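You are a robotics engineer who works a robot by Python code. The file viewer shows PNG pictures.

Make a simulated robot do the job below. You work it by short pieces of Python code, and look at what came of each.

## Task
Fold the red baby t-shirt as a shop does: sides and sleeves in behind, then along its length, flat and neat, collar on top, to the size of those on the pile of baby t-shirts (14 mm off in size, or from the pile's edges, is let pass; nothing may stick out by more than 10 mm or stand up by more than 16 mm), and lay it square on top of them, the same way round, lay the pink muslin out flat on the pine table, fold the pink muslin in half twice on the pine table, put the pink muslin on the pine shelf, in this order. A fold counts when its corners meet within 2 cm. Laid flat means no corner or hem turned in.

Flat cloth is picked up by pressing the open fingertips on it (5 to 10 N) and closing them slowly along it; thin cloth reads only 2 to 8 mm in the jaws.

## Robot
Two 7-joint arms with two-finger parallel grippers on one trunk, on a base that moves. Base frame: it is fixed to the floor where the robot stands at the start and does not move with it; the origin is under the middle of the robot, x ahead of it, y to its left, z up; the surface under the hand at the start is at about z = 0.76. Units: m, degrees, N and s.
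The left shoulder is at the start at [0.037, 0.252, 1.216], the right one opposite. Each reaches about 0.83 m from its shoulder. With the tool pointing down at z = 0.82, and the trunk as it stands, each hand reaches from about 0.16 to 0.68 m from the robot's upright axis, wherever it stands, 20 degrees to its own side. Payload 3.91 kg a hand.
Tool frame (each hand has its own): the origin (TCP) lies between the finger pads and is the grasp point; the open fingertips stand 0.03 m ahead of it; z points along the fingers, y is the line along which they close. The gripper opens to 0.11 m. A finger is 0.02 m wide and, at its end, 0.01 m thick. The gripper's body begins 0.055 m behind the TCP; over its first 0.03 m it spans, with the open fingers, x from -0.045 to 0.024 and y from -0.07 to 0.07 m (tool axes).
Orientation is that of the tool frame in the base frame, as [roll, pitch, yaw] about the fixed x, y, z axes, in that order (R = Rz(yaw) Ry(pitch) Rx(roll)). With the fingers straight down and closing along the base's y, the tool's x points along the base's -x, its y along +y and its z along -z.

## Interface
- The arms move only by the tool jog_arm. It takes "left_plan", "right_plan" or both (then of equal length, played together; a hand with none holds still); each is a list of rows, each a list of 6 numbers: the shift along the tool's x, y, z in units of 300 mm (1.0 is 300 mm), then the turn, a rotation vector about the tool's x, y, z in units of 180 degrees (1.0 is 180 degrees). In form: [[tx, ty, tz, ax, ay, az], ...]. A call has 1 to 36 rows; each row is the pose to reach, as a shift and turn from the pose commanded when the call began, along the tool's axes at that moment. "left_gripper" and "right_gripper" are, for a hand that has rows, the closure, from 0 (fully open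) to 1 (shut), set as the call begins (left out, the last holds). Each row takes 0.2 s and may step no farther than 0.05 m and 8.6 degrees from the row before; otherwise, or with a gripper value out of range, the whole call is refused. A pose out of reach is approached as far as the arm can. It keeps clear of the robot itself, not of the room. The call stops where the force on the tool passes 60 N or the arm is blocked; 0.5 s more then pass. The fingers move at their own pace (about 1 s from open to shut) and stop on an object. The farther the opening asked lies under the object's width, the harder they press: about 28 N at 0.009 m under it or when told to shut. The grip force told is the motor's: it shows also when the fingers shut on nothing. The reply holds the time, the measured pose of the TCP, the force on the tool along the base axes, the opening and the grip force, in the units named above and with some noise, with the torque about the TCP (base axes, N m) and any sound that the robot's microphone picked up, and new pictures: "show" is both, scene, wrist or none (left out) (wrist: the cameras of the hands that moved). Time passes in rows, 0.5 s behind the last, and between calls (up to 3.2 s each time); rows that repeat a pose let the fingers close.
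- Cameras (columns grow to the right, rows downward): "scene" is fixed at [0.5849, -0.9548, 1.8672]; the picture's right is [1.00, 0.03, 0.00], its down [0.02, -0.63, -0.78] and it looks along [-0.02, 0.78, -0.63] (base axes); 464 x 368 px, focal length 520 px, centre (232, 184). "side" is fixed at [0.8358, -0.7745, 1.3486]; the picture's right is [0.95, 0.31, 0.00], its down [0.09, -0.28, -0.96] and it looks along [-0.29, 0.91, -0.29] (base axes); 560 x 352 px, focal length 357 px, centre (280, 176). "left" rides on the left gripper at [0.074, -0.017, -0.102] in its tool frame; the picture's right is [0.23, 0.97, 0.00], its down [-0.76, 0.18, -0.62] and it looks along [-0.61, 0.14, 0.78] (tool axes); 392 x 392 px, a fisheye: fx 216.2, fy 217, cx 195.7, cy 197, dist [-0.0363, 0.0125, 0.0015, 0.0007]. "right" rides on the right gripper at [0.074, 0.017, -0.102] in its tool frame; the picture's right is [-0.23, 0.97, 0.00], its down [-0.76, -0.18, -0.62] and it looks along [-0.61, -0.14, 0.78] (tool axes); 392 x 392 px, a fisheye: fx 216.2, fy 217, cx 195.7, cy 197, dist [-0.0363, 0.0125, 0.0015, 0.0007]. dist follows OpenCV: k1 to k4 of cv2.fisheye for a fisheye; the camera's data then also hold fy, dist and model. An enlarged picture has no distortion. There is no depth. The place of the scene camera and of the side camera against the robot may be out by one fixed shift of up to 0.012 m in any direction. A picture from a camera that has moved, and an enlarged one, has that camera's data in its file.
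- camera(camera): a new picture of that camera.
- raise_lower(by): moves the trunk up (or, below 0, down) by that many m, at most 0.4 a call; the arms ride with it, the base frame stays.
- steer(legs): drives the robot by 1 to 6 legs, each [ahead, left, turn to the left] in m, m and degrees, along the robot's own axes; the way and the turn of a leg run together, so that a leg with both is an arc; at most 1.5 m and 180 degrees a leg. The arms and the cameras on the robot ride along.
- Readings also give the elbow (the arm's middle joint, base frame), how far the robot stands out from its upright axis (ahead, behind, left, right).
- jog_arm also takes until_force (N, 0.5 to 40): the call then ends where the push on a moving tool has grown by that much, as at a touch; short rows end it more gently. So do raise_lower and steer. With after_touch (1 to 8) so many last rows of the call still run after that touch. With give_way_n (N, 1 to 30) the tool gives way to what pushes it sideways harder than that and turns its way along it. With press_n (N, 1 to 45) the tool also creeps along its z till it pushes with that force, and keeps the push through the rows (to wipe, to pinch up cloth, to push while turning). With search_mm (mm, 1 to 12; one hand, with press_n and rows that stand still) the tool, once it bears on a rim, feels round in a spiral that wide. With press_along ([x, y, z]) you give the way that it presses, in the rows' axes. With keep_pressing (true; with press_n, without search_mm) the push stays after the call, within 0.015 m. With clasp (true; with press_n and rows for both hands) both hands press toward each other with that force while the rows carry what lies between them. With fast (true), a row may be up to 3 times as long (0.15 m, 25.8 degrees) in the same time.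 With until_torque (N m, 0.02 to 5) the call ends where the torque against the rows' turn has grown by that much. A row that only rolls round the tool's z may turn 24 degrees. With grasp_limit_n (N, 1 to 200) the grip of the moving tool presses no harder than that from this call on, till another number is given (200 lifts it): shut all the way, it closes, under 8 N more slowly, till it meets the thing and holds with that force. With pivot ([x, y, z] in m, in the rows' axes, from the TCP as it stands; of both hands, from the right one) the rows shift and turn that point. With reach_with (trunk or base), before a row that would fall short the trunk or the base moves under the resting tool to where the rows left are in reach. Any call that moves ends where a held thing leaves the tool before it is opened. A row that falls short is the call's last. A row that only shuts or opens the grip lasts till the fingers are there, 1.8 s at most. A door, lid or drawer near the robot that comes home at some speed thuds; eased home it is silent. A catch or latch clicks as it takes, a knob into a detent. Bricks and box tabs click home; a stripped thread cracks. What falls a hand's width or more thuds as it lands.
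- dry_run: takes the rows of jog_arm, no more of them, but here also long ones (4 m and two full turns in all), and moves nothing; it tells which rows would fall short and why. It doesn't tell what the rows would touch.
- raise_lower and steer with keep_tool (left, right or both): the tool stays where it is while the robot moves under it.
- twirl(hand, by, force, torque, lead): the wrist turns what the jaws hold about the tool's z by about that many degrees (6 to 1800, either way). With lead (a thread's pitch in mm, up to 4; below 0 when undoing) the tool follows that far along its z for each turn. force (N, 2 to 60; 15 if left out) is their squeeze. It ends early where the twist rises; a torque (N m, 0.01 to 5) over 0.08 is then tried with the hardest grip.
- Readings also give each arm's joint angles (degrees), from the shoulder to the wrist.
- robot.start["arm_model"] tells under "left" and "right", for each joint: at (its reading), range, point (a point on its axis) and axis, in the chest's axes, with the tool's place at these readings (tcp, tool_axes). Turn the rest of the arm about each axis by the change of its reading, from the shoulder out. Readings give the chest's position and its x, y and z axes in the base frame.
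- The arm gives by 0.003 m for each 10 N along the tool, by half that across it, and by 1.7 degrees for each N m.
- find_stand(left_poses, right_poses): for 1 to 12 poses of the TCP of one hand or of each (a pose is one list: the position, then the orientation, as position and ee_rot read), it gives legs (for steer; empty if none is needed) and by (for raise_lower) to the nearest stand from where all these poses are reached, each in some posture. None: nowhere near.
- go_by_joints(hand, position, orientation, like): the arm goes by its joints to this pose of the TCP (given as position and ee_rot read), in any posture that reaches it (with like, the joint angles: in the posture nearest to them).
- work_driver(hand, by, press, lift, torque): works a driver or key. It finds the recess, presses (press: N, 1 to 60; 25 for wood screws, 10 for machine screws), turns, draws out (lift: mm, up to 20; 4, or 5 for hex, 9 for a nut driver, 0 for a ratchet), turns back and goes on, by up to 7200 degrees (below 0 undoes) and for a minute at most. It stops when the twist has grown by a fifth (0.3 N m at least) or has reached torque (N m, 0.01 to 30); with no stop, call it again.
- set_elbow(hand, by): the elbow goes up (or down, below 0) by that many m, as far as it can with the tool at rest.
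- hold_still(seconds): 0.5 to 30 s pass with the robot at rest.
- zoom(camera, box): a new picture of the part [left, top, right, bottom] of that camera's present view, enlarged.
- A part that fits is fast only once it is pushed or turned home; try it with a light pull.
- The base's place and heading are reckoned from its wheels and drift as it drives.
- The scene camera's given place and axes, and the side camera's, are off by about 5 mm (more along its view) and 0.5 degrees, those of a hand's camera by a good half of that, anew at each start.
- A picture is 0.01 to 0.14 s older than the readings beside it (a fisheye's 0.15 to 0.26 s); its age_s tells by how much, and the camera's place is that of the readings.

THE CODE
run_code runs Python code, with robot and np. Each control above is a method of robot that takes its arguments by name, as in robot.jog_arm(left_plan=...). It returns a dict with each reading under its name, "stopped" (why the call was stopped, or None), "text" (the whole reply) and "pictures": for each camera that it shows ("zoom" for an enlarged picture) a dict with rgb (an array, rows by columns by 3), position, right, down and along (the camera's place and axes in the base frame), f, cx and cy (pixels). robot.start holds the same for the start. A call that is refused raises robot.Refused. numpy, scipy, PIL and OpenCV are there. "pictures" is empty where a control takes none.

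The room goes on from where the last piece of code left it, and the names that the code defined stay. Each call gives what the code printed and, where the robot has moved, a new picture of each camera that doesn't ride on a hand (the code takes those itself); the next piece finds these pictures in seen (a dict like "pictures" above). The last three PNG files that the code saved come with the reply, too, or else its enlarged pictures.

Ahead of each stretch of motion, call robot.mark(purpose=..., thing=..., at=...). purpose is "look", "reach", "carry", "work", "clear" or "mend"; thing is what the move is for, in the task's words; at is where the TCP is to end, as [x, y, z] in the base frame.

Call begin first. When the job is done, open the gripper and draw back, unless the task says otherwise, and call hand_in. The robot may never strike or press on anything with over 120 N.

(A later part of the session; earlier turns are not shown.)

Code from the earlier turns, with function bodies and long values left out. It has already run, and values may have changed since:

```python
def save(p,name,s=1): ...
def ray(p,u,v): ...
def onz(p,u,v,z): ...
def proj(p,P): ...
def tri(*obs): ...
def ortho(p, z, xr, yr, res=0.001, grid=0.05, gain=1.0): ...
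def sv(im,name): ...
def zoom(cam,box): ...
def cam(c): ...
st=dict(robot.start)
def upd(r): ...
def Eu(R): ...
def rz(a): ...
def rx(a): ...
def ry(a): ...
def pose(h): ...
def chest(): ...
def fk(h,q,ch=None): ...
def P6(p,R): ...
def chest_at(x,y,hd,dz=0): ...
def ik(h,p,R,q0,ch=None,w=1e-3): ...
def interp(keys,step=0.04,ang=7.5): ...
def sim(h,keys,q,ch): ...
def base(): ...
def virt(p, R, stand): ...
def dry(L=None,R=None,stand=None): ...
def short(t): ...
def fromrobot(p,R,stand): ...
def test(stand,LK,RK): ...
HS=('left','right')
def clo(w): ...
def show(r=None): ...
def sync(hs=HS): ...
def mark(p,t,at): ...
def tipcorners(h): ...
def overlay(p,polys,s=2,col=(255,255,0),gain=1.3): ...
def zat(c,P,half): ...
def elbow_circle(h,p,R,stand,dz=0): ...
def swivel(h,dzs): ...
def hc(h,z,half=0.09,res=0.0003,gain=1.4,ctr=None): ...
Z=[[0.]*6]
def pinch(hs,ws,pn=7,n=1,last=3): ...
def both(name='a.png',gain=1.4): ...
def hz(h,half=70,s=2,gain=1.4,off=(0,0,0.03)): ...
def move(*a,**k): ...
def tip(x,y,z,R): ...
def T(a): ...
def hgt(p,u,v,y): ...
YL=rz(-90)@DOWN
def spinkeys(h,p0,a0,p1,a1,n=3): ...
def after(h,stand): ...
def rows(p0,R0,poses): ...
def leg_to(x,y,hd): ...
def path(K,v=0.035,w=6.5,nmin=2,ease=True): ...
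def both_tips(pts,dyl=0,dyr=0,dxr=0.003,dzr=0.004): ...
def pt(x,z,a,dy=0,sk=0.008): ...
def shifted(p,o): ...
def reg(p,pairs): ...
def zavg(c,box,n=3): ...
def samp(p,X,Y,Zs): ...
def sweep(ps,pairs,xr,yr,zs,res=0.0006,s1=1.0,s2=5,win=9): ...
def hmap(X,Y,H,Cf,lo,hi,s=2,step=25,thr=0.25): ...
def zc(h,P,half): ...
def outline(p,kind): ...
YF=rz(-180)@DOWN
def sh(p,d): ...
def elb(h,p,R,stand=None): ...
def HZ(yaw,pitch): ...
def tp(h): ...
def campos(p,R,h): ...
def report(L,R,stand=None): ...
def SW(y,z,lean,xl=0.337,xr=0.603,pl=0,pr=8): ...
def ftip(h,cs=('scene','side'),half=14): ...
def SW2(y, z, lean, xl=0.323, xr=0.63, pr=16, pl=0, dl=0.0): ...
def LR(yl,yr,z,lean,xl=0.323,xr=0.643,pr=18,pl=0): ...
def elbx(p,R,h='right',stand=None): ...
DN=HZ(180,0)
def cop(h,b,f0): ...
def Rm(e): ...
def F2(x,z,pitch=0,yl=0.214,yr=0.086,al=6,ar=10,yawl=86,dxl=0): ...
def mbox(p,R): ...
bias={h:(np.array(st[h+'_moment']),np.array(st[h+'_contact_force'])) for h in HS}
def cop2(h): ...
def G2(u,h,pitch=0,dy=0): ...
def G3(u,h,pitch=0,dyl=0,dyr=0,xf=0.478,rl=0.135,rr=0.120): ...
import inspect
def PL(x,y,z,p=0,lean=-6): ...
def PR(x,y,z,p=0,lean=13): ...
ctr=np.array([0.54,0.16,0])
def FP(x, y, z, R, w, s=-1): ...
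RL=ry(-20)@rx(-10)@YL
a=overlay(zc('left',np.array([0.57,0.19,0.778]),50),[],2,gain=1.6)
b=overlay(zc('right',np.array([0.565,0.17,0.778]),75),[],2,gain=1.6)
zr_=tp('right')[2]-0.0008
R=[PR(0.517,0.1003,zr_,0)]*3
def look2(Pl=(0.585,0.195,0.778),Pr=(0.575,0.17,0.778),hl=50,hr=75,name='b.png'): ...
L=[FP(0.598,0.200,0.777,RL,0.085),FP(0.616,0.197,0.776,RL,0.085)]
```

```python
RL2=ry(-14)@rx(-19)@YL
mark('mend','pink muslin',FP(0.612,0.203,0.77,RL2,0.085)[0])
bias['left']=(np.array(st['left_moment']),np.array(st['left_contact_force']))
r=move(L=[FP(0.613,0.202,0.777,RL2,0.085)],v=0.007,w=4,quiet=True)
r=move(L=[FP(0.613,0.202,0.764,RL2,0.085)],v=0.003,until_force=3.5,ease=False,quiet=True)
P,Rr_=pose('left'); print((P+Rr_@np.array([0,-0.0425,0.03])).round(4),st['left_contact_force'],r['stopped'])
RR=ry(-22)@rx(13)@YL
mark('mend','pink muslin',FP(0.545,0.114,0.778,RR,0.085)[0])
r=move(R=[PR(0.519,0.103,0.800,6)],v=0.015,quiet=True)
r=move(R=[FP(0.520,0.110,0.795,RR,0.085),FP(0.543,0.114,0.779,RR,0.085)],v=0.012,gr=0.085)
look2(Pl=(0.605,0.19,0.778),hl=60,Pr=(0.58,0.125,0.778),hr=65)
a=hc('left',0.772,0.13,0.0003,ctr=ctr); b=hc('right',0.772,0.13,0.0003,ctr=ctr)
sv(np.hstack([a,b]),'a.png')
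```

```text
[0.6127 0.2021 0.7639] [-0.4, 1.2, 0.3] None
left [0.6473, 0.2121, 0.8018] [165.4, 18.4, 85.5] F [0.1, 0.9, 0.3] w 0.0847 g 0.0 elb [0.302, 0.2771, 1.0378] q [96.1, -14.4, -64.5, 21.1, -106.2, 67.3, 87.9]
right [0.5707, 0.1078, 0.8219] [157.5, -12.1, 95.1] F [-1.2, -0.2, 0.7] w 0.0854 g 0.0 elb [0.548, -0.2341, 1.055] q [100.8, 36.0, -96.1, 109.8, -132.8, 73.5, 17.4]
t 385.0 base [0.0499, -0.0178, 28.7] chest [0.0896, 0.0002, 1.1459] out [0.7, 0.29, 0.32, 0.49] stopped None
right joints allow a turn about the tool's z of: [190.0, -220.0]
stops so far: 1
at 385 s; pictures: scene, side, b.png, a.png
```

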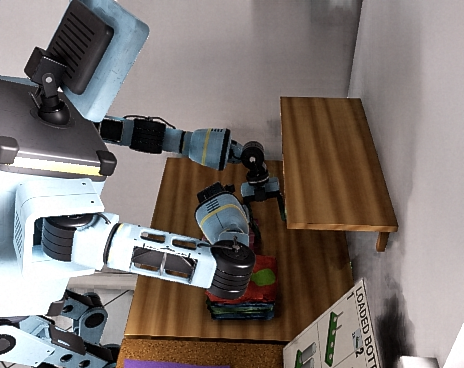

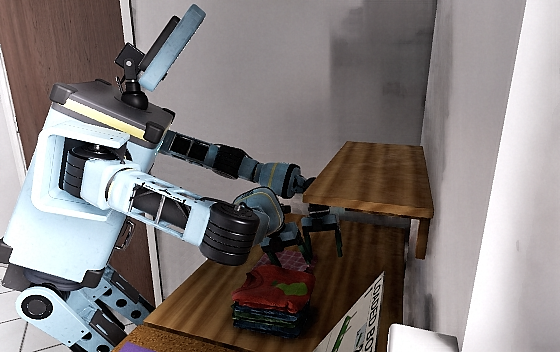

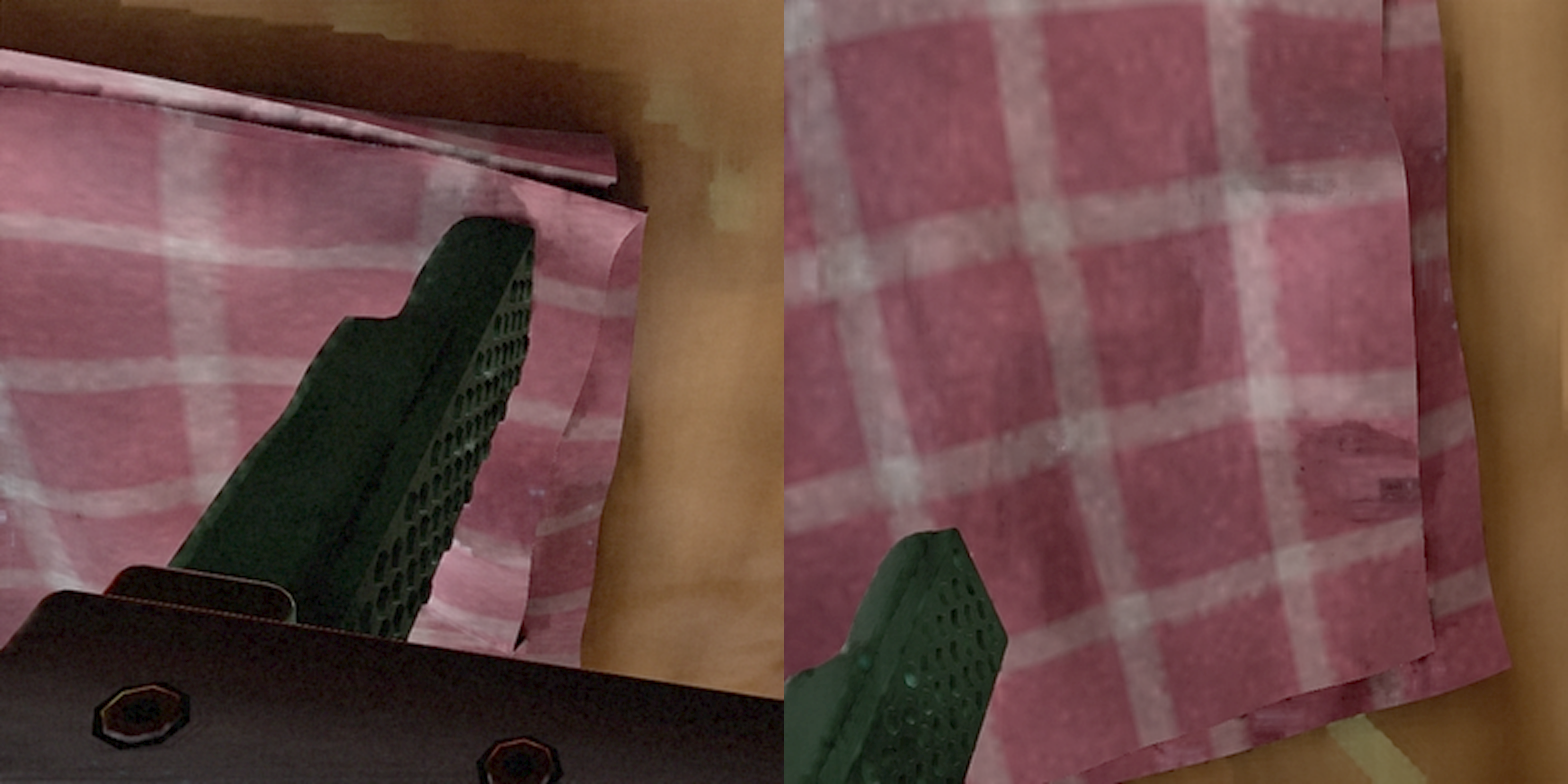

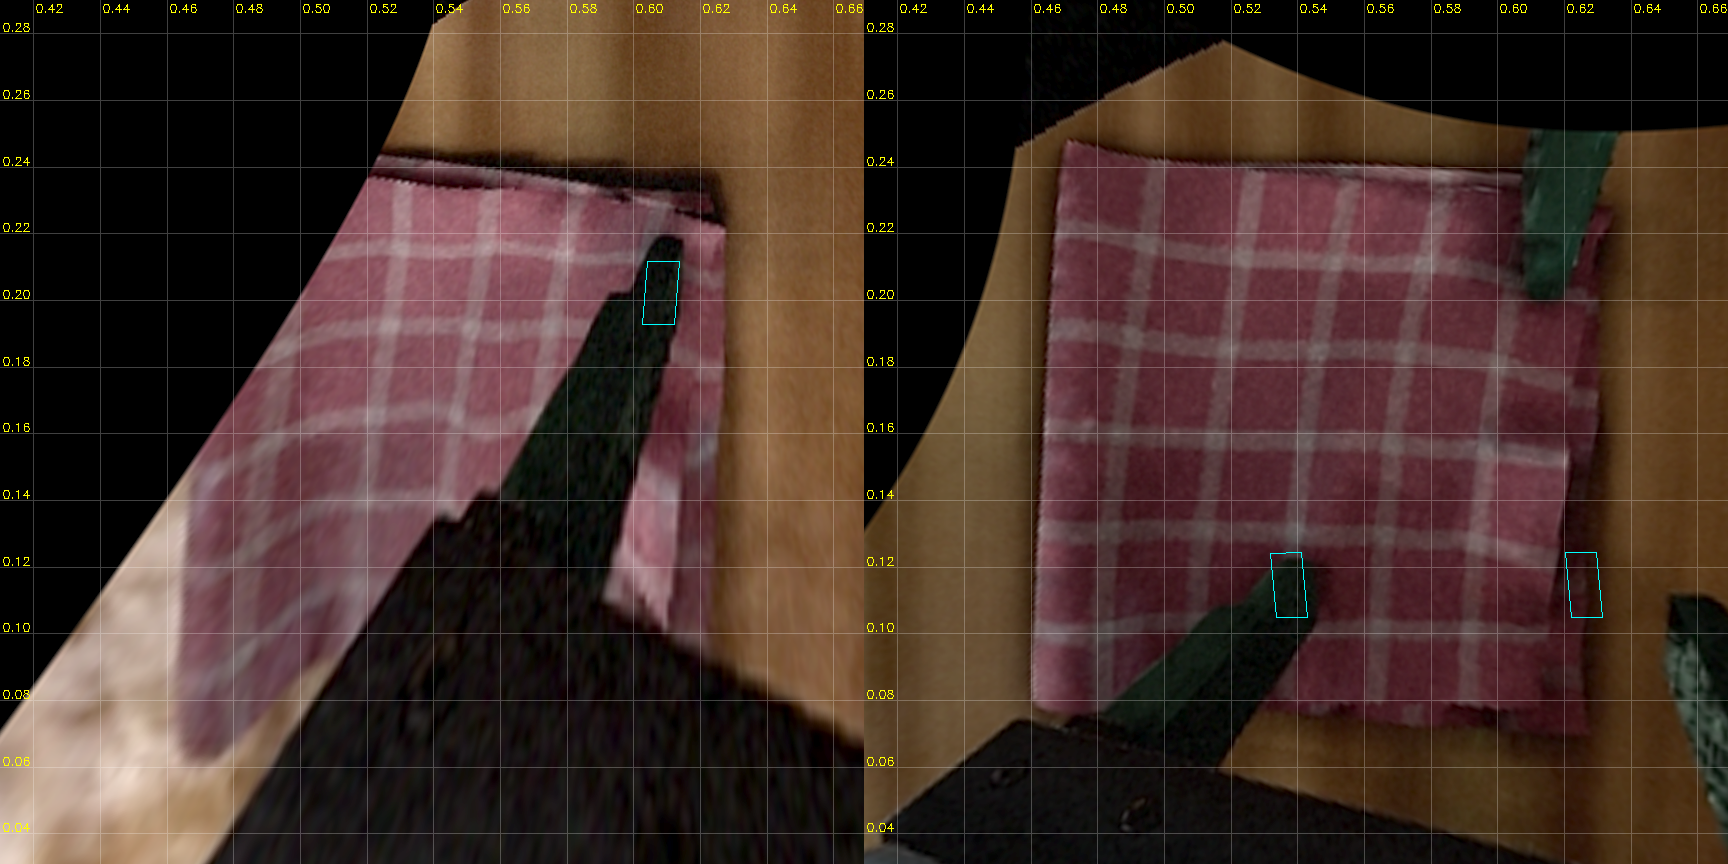

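```python
sv(overlay(zavg('side',[240,235,325,288]),[],2),'c.png')
a=overlay(zc('right',np.array([0.61,0.085,0.772]),35),[],2,gain=1.8); b=overlay(zc('right',np.array([0.465,0.12,0.775]),50),[],2,gain=1.6); sv(np.hstack([a,b]),'b.png')
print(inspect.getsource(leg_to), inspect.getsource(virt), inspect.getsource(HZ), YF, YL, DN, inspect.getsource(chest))
```

```text
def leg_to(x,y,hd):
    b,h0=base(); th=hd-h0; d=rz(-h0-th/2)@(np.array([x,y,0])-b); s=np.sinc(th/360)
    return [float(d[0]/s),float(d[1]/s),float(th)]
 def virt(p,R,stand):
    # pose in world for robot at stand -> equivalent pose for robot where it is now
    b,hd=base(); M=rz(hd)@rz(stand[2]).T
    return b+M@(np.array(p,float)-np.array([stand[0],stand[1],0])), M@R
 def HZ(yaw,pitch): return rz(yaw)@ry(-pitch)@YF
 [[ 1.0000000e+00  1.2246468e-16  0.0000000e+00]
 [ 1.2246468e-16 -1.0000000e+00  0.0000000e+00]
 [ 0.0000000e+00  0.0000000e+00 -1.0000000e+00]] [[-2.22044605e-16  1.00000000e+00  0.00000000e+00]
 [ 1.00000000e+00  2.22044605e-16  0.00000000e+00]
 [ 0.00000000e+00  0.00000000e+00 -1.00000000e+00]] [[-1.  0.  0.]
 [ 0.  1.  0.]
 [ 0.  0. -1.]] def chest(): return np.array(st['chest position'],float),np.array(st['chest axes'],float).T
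at 385 s; pictures: c.png, b.png
```

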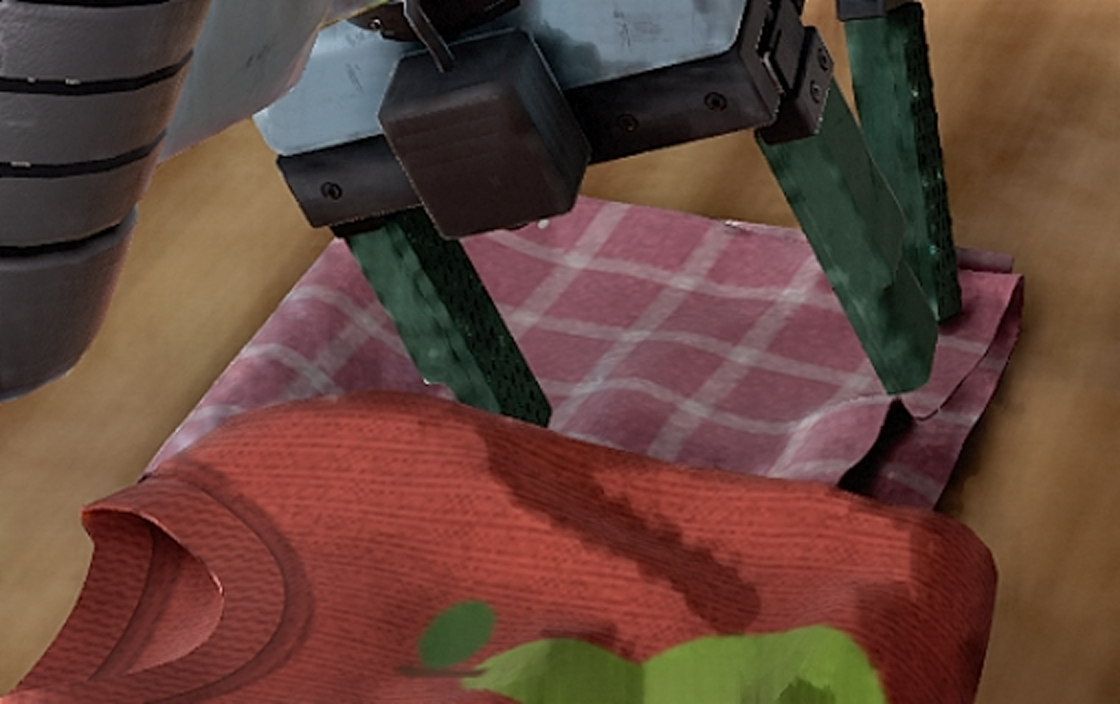

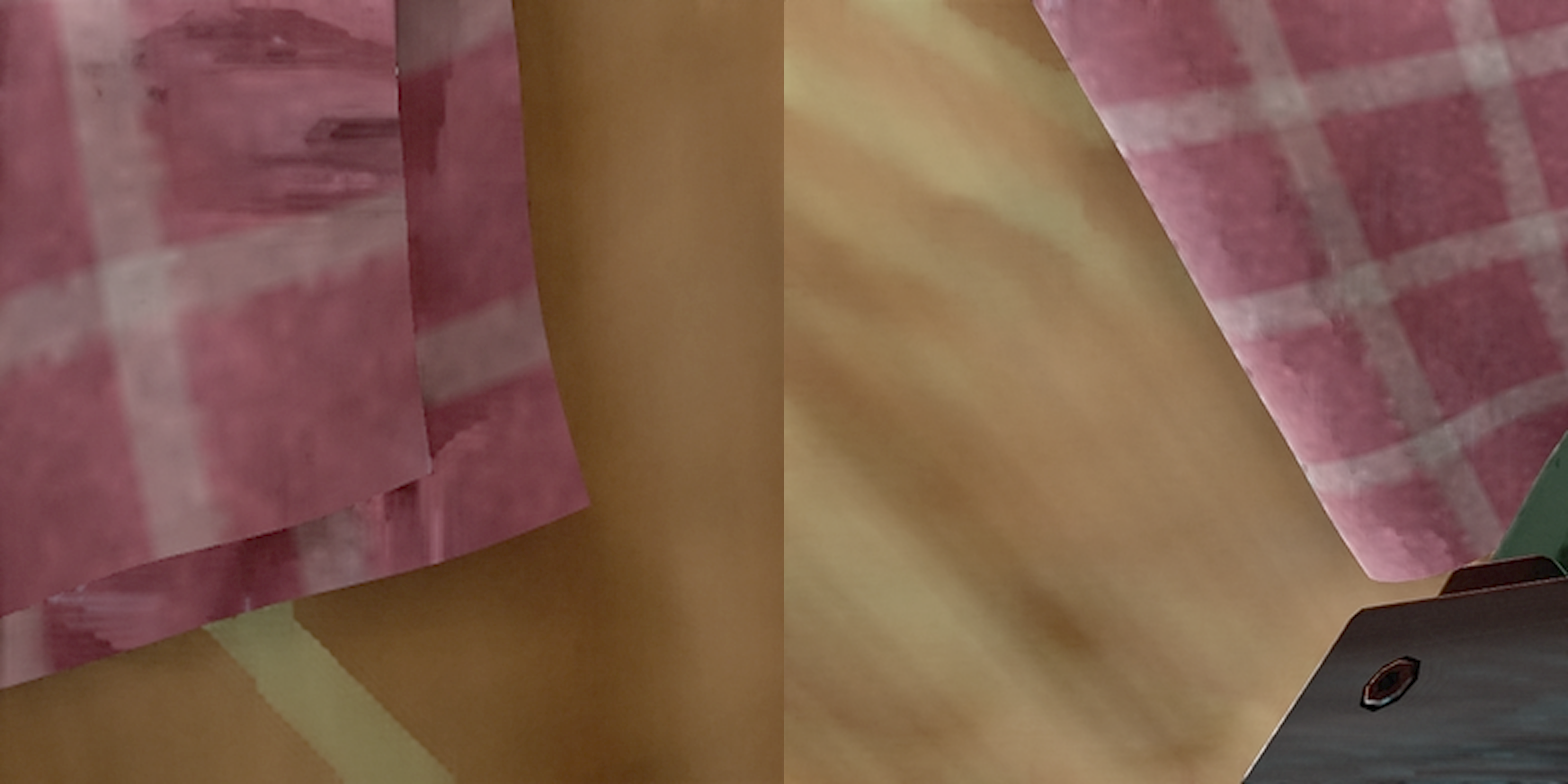

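```python
mark('work','pink muslin',PR(0.598,0.098,0.768,0)[0])
r=move(R=[PR(0.572,0.108,0.812,16)],v=0.015,quiet=True)
r=move(R=[PR(0.590,0.102,0.808,6),PR(0.598,0.098,0.788,0)],v=0.012,gr=0.015,quiet=True)
r=move(R=[PR(0.598,0.098,0.761,0)],v=0.004,until_force=7,ease=False)
print(tp('right'))
look2(Pl=(0.605,0.19,0.778),hl=60,Pr=(0.6,0.125,0.772),hr=65)
```

```text
left [0.647, 0.212, 0.8019] [165.4, 18.4, 85.5] F [-0.2, 0.9, 0.2] w 0.0847 g 0.0 elb [0.3019, 0.2761, 1.0382] q [96.1, -14.5, -64.5, 20.7, -106.2, 67.2, 87.7]
right [0.5979, 0.0916, 0.7971] [-180.0, -13.0, 89.9] F [-0.6, -0.5, 2.0] w 0.0147 g 0.4 elb [0.5451, -0.2481, 1.049] q [98.3, 38.2, -90.7, 93.7, -104.2, 66.1, -5.0]
t 389.8 base [0.0498, -0.0178, 28.7] chest [0.0892, 0.0001, 1.1463] out [0.7, 0.29, 0.32, 0.5] stopped stopped in row 7 (right hand): the force on the tool changed by as much as was asked; the commanded pose now lies on the row's line, as far along as the tool got
right joints allow a turn about the tool's z of: [180.0, -170.0]
stops so far: 1
stopped in row 7 (right hand): the force on the tool changed by as much as was asked; the commanded pose now lies on the row's line, as far along as the tool got
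[0.59791178 0.09834852 0.7678689 ]
at 390 s; pictures: scene, side, b.png
```

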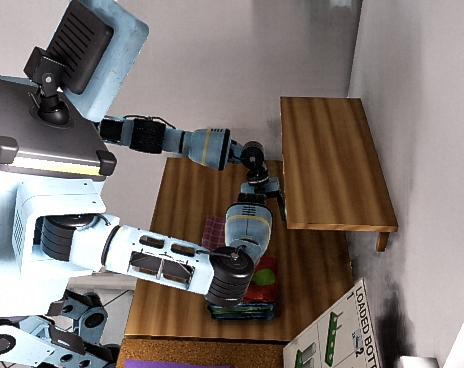

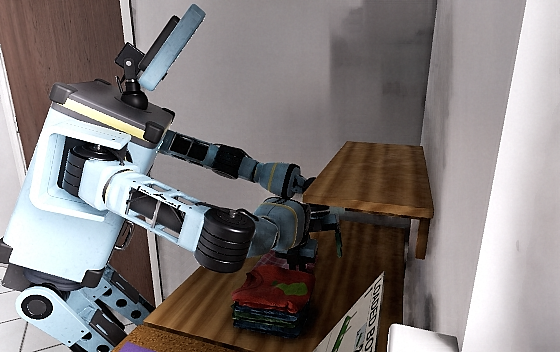

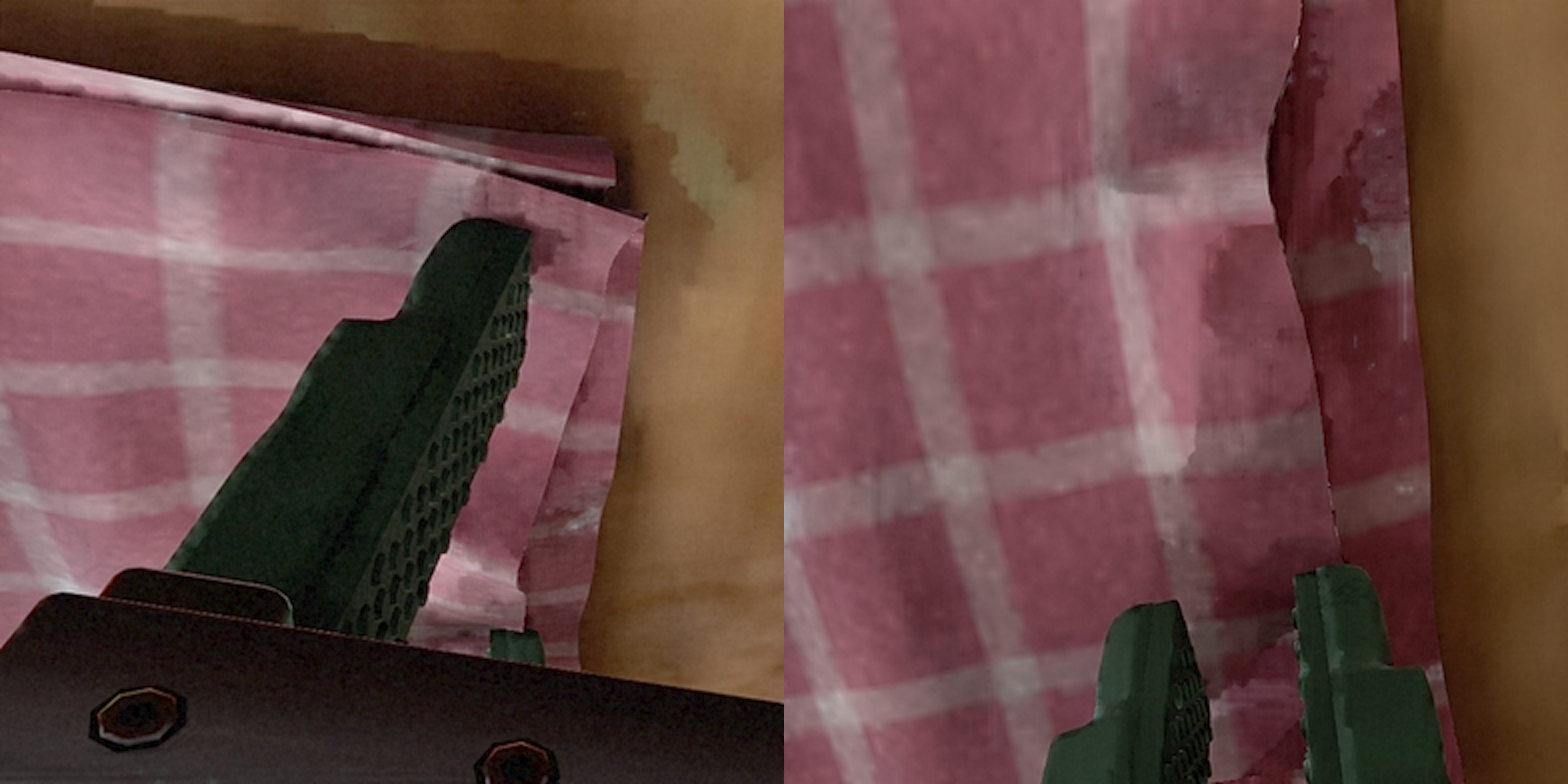

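```python
L=[FP(0.611,0.203,0.787,RL2,0.085),PL(0.600,0.218,0.835,8,-12)]
R=[PR(0.598,0.099,0.790,0),PR(0.575,0.101,0.832,2)]
mark('clear','pink muslin',L[-1][0])
r=move(L=L,R=R,v=0.018,quiet=True)
a=hc('left',0.770,0.13,0.0003,ctr=ctr); b=hc('right',0.770,0.13,0.0003,ctr=ctr)
sv(np.hstack([a,b]),'a.png')
sv(overlay(zavg('side',[240,235,325,288]),[],2),'c.png')
look2(Pl=(0.61,0.215,0.772),hl=32,Pr=(0.61,0.09,0.77),hr=32)
```

```text
at 392 s; pictures: scene, side, a.png, c.png, b.png
```

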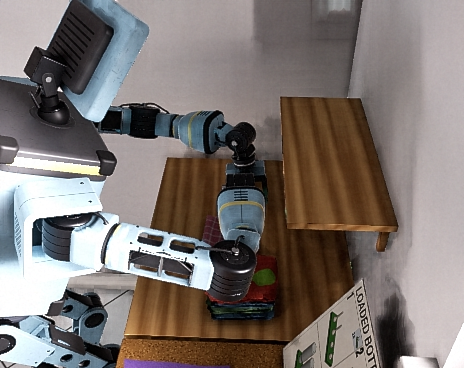

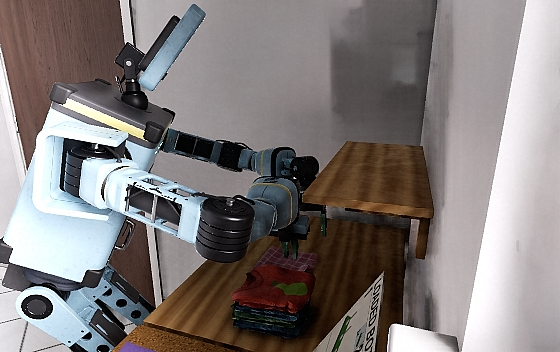

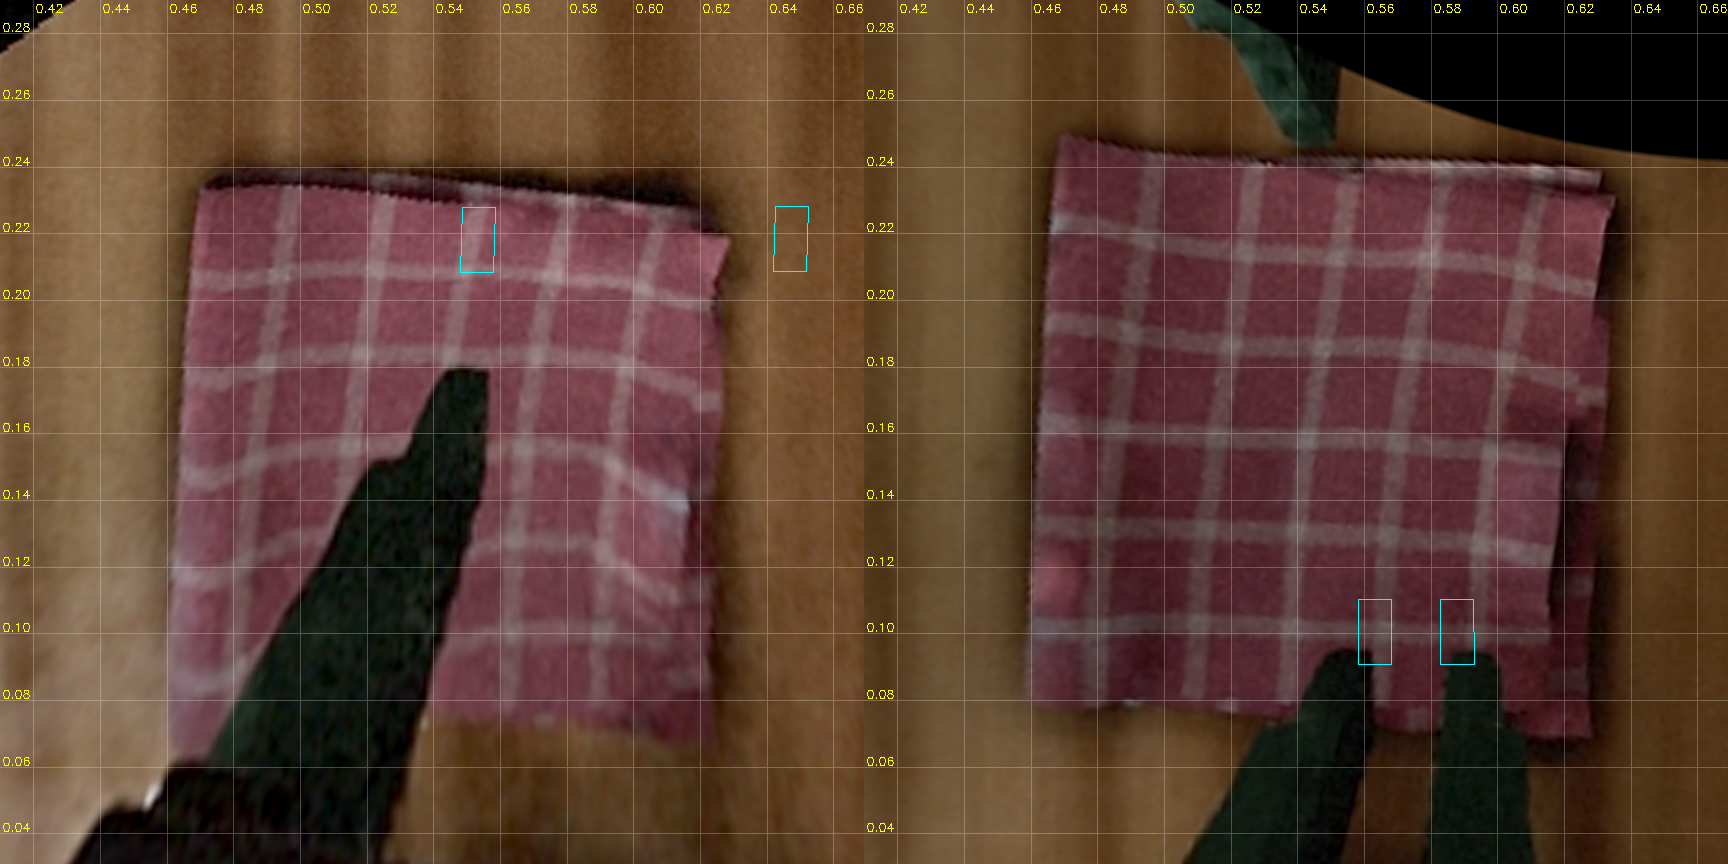

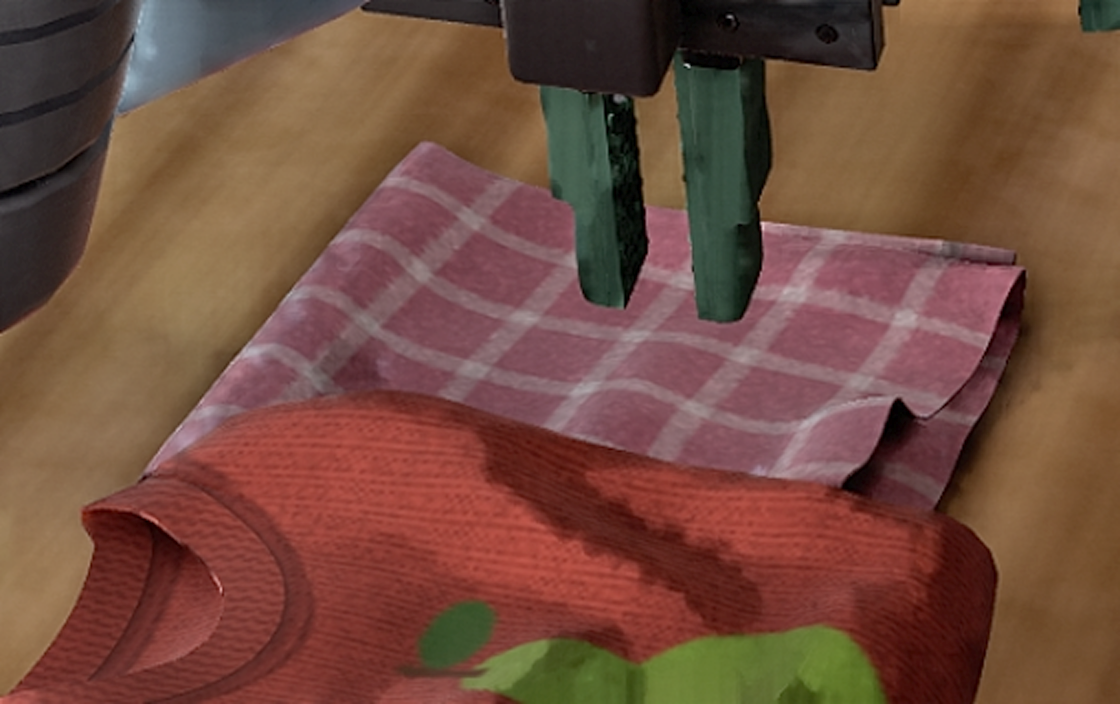

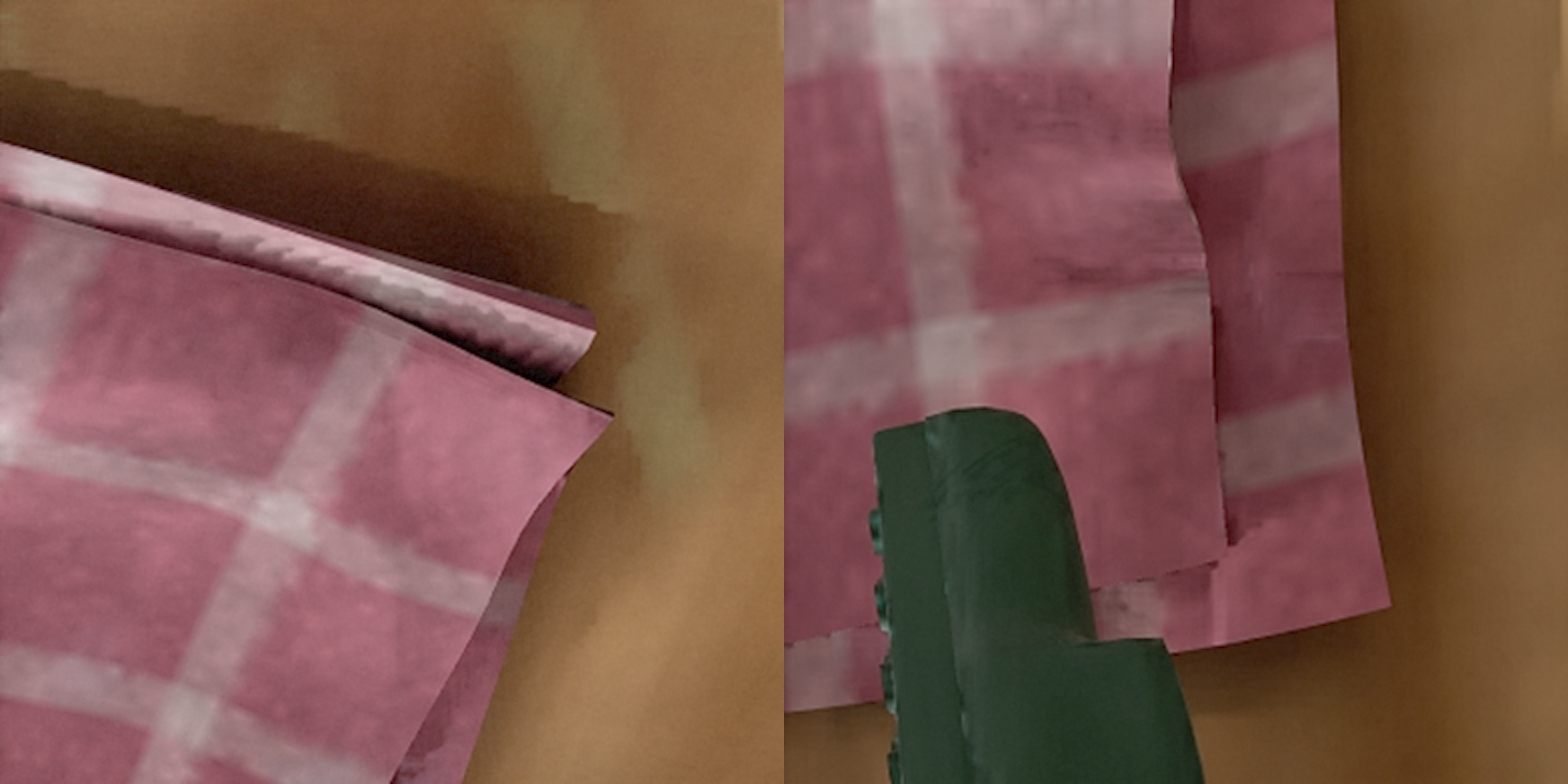

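```python
L=[PL(0.478,0.217,0.812,3)]
R=[PR(0.469,0.103,0.812,3)]
report(L,R)
mark('reach','pink muslin',L[-1][0])
r=move(L=L,R=R,v=0.02,gl=0.036,gr=0.036,hold=2)
for h in HS: bias[h]=(np.array(st[h+'_moment']),np.array(st[h+'_contact_force']))
c2=np.array([0.50,0.16,0])
a=hc('left',0.772,0.13,0.0003,ctr=c2); b=hc('right',0.774,0.13,0.0003,ctr=c2)
sv(np.hstack([a,b]),'a.png')
look2(Pl=(0.48,0.215,0.772),hl=45,Pr=(0.47,0.11,0.772),hr=45)
```

```text
tips 0.114 cams 0.165 wrists 0.187 L (0.492, 0.442) R 0.371 camL [0.45 0.32 0.94] camR [0.48 0.15 0.97] wR [0.46 0.05 1.03]
every row is in reach
left [0.4763, 0.2202, 0.8416] [176.8, 6.0, 89.5] F [-0.1, 0.5, 0.0] w 0.0353 g 0.1 elb [0.2198, 0.4252, 0.999] q [90.5, 15.3, -73.9, 91.1, -113.1, 91.9, 131.9]
right [0.467, 0.0959, 0.8407] [176.6, -12.9, 91.0] F [-0.7, -0.4, 0.6] w 0.0357 g 0.0 elb [0.5479, -0.2399, 1.056] q [100.5, 37.0, -92.7, 120.5, -115.7, 75.4, 23.4]
t 393.9 base [0.0499, -0.0178, 28.7] chest [0.0897, 0.0003, 1.1458] out [0.55, 0.29, 0.38, 0.49] stopped None
left joints allow a turn about the tool's z of: [300.0, -60.0]
right joints allow a turn about the tool's z of: [180.0, -210.0]
stops so far: 1
at 394 s; pictures: scene, side, a.png, b.png
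```

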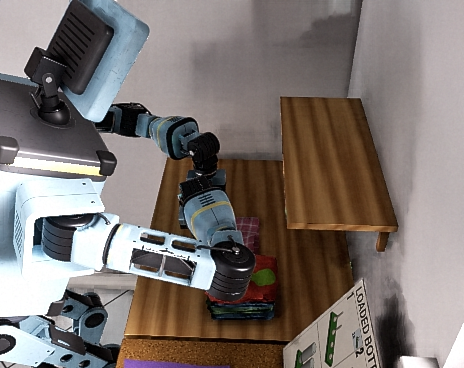

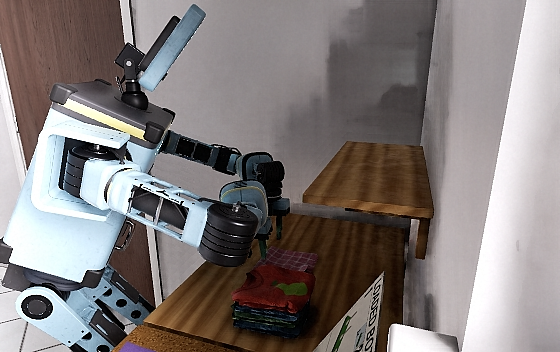

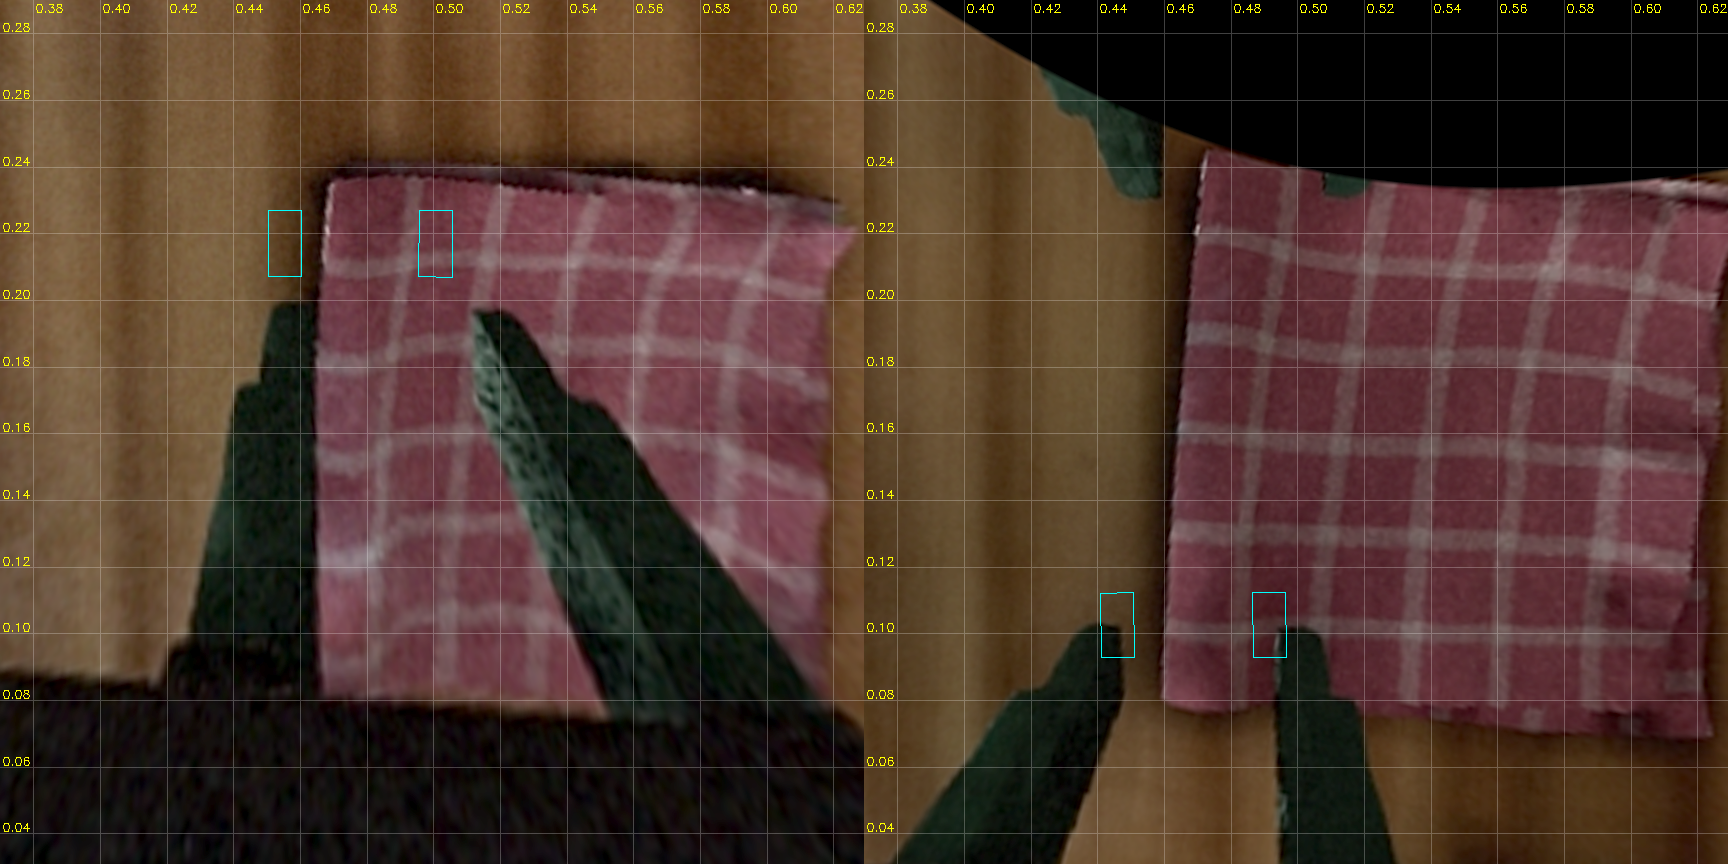

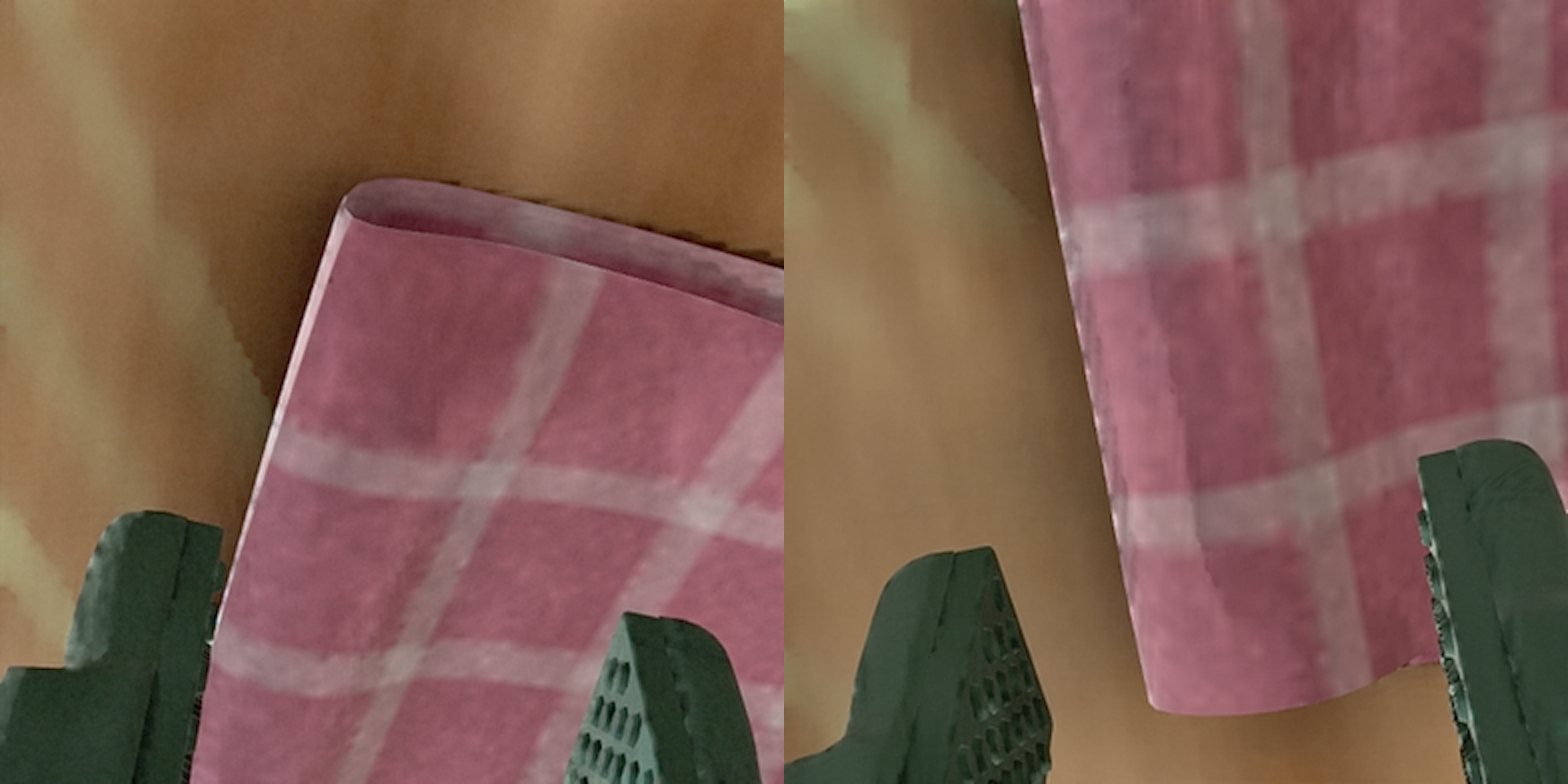

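```python
print(robot.start['chest position'],robot.start['chest axes'],robot.start['trunk travel left (down, up)'])
from scipy.spatial.transform import Rotation as SR
def fs(K): return [list(map(float,p))+list(map(float,SR.from_matrix(R_).as_euler('xyz',degrees=True))) for p,R_ in K]
yc=0.10
way=[(0.55,1.30,60),(0.70,1.31,65),(0.85,1.29,68),(0.80,1.20,62),(0.728,1.142,55)]
L=[PL(x,yc+0.057,z,p) for x,z,p in way]; R=[PR(x,yc-0.057,z,p) for x,z,p in way]
print(robot.find_stand(left_poses=fs(L),right_poses=fs(R))['text'])
for stand in [(0.05,0.0,8),(0.06,0.02,12),(0.07,0.04,5)]:
    Ld=[(p-np.array([0,0,0.10]),R_) for p,R_ in L]; Rd=[(p-np.array([0,0,0.10]),R_) for p,R_ in R]
    L0=[PL(0.5,yc+0.057,0.95,30)]; R0=[PR(0.5,yc-0.057,0.95,30)]
    print(stand); report(L0+Ld,R0+Rd,stand)
```

```text
[0.0177, 0.0, 1.2215] [[0.9558, 0.0, -0.2942], [0.0, 1.0, 0.0], [0.2942, 0.0, 0.9558]] [-0.47, 0.044]
legs: [[0.15, 0.15, 0.0], [0.0, 0.0, -30.0]]
by: 0.1
(0.05, 0.0, 8)
tips 0.114 cams 0.167 wrists 0.187 L (0.321, 0.482) R 0.344 camL [0.42 0.26 1.05] camR [0.44 0.09 1.09] wR [ 0.39 -0.01  1.14]
tips 0.114 cams 0.167 wrists 0.187 L (0.339, 0.478) R 0.366 camL [0.43 0.26 1.25] camR [0.43 0.09 1.29] wR [ 0.36 -0.01  1.31]
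tips 0.114 cams 0.167 wrists 0.187 L (0.461, 0.435) R 0.463 camL [0.58 0.26 1.25] camR [0.57 0.09 1.29] wR [ 0.51 -0.01  1.3 ]
tips 0.114 cams 0.167 wrists 0.187 L (0.59, 0.343) R 0.576 camL [0.72 0.26 1.22] camR [0.71 0.09 1.26] wR [ 0.65 -0.01  1.27]
tips 0.114 cams 0.167 wrists 0.187 L (0.538, 0.39) R 0.527 camL [0.68 0.26 1.15] camR [0.67 0.09 1.19] wR [ 0.61 -0.01  1.2 ]
tips 0.114 cams 0.167 wrists 0.187 L (0.478, 0.427) R 0.473 camL [0.61 0.26 1.1 ] camR [0.61 0.09 1.14] wR [ 0.55 -0.01  1.16]
every row is in reach
(0.06, 0.02, 12)
tips 0.114 cams 0.167 wrists 0.187 L (0.335, 0.483) R 0.306 camL [0.42 0.26 1.05] camR [0.44 0.09 1.09] wR [ 0.39 -0.01  1.14]
tips 0.114 cams 0.167 wrists 0.187 L (0.351, 0.48) R 0.333 camL [0.43 0.26 1.25] camR [0.43 0.09 1.29] wR [ 0.36 -0.01  1.31]
tips 0.114 cams 0.167 wrists 0.187 L (0.472, 0.438) R 0.428 camL [0.58 0.26 1.25] camR [0.57 0.09 1.29] wR [ 0.51 -0.01  1.3 ]
tips 0.114 cams 0.167 wrists 0.187 L (0.6, 0.34) R 0.541 camL [0.72 0.26 1.22] camR [0.71 0.09 1.26] wR [ 0.65 -0.01  1.27]
tips 0.114 cams 0.167 wrists 0.187 L (0.549, 0.39) R 0.492 camL [0.68 0.26 1.15] camR [0.67 0.09 1.19] wR [ 0.61 -0.01  1.2 ]
tips 0.114 cams 0.167 wrists 0.187 L (0.489, 0.429) R 0.436 camL [0.61 0.26 1.1 ] camR [0.61 0.09 1.14] wR [ 0.55 -0.01  1.16]
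every row is in reach
(0.07, 0.04, 5)
tips 0.114 cams 0.167 wrists 0.187 L (0.301, 0.489) R 0.315 camL [0.42 0.26 1.05] camR [0.44 0.09 1.09] wR [ 0.39 -0.01  1.14]
tips 0.114 cams 0.167 wrists 0.187 L (0.323, 0.487) R 0.34 camL [0.43 0.26 1.25] camR [0.43 0.09 1.29] wR [ 0.36 -0.01  1.31]
tips 0.114 cams 0.167 wrists 0.187 L (0.439, 0.459) R 0.44 camL [0.58 0.26 1.25] camR [0.57 0.09 1.29] wR [ 0.51 -0.01  1.3 ]
tips 0.114 cams 0.167 wrists 0.187 L (0.564, 0.385) R 0.555 camL [0.72 0.26 1.22] camR [0.71 0.09 1.26] wR [ 0.65 -0.01  1.27]
tips 0.114 cams 0.167 wrists 0.187 L (0.512, 0.422) R 0.506 camL [0.68 0.26 1.15] camR [0.67 0.09 1.19] wR [ 0.61 -0.01  1.2 ]
tips 0.114 cams 0.167 wrists 0.187 L (0.453, 0.453) R 0.45 camL [0.61 0.26 1.1 ] camR [0.61 0.09 1.14] wR [ 0.55 -0.01  1.16]
every row is in reach
at 394 s; pictures: scene, side
```

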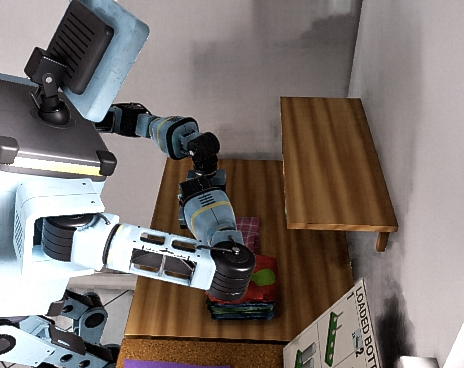

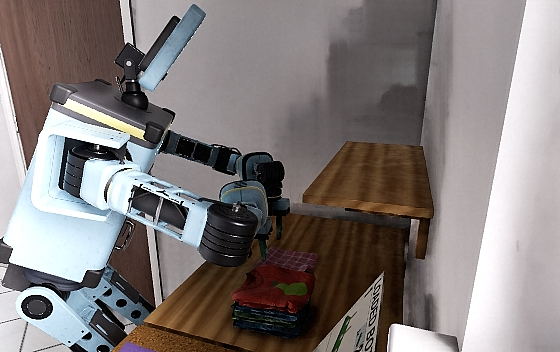

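```python
mark('reach','pink muslin',PL(0.4705,0.217,0.763,4)[0])
r=move(L=[PL(0.4705,0.217,0.790,4),PL(0.4705,0.217,0.772,4)],R=[PR(0.4635,0.103,0.792,4),PR(0.4635,0.103,0.7755,4)],v=0.008,quiet=True)
r=move(L=[PL(0.4705,0.217,0.757,4)],R=[PR(0.4635,0.103,0.7605,4)],v=0.003,until_force=4,ease=False,quiet=True)
print(r['stopped'])
r=upd(robot.jog_arm(left_plan=Z*4,right_plan=Z*4,press_n=6)); sync()
print(tp('left'),tp('right'),cop2('left'),cop2('right'))
look2(Pl=(0.475,0.215,0.77),hl=45,Pr=(0.468,0.115,0.772),hr=50)
```

```text
stopped in row 6 (right hand): the force on the tool changed by as much as was asked; the commanded pose now lies on the row's line, as far along as the tool got
[0.47061353 0.21680568 0.76102802] [0.46342208 0.10285364 0.7658401 ] (-0.0291, 0.0136, array([0. , 0.6, 5.9])) (-0.0111, -0.0051, array([ 0.6, -1.1,  7.4]))
at 399 s; pictures: scene, side, b.png
```

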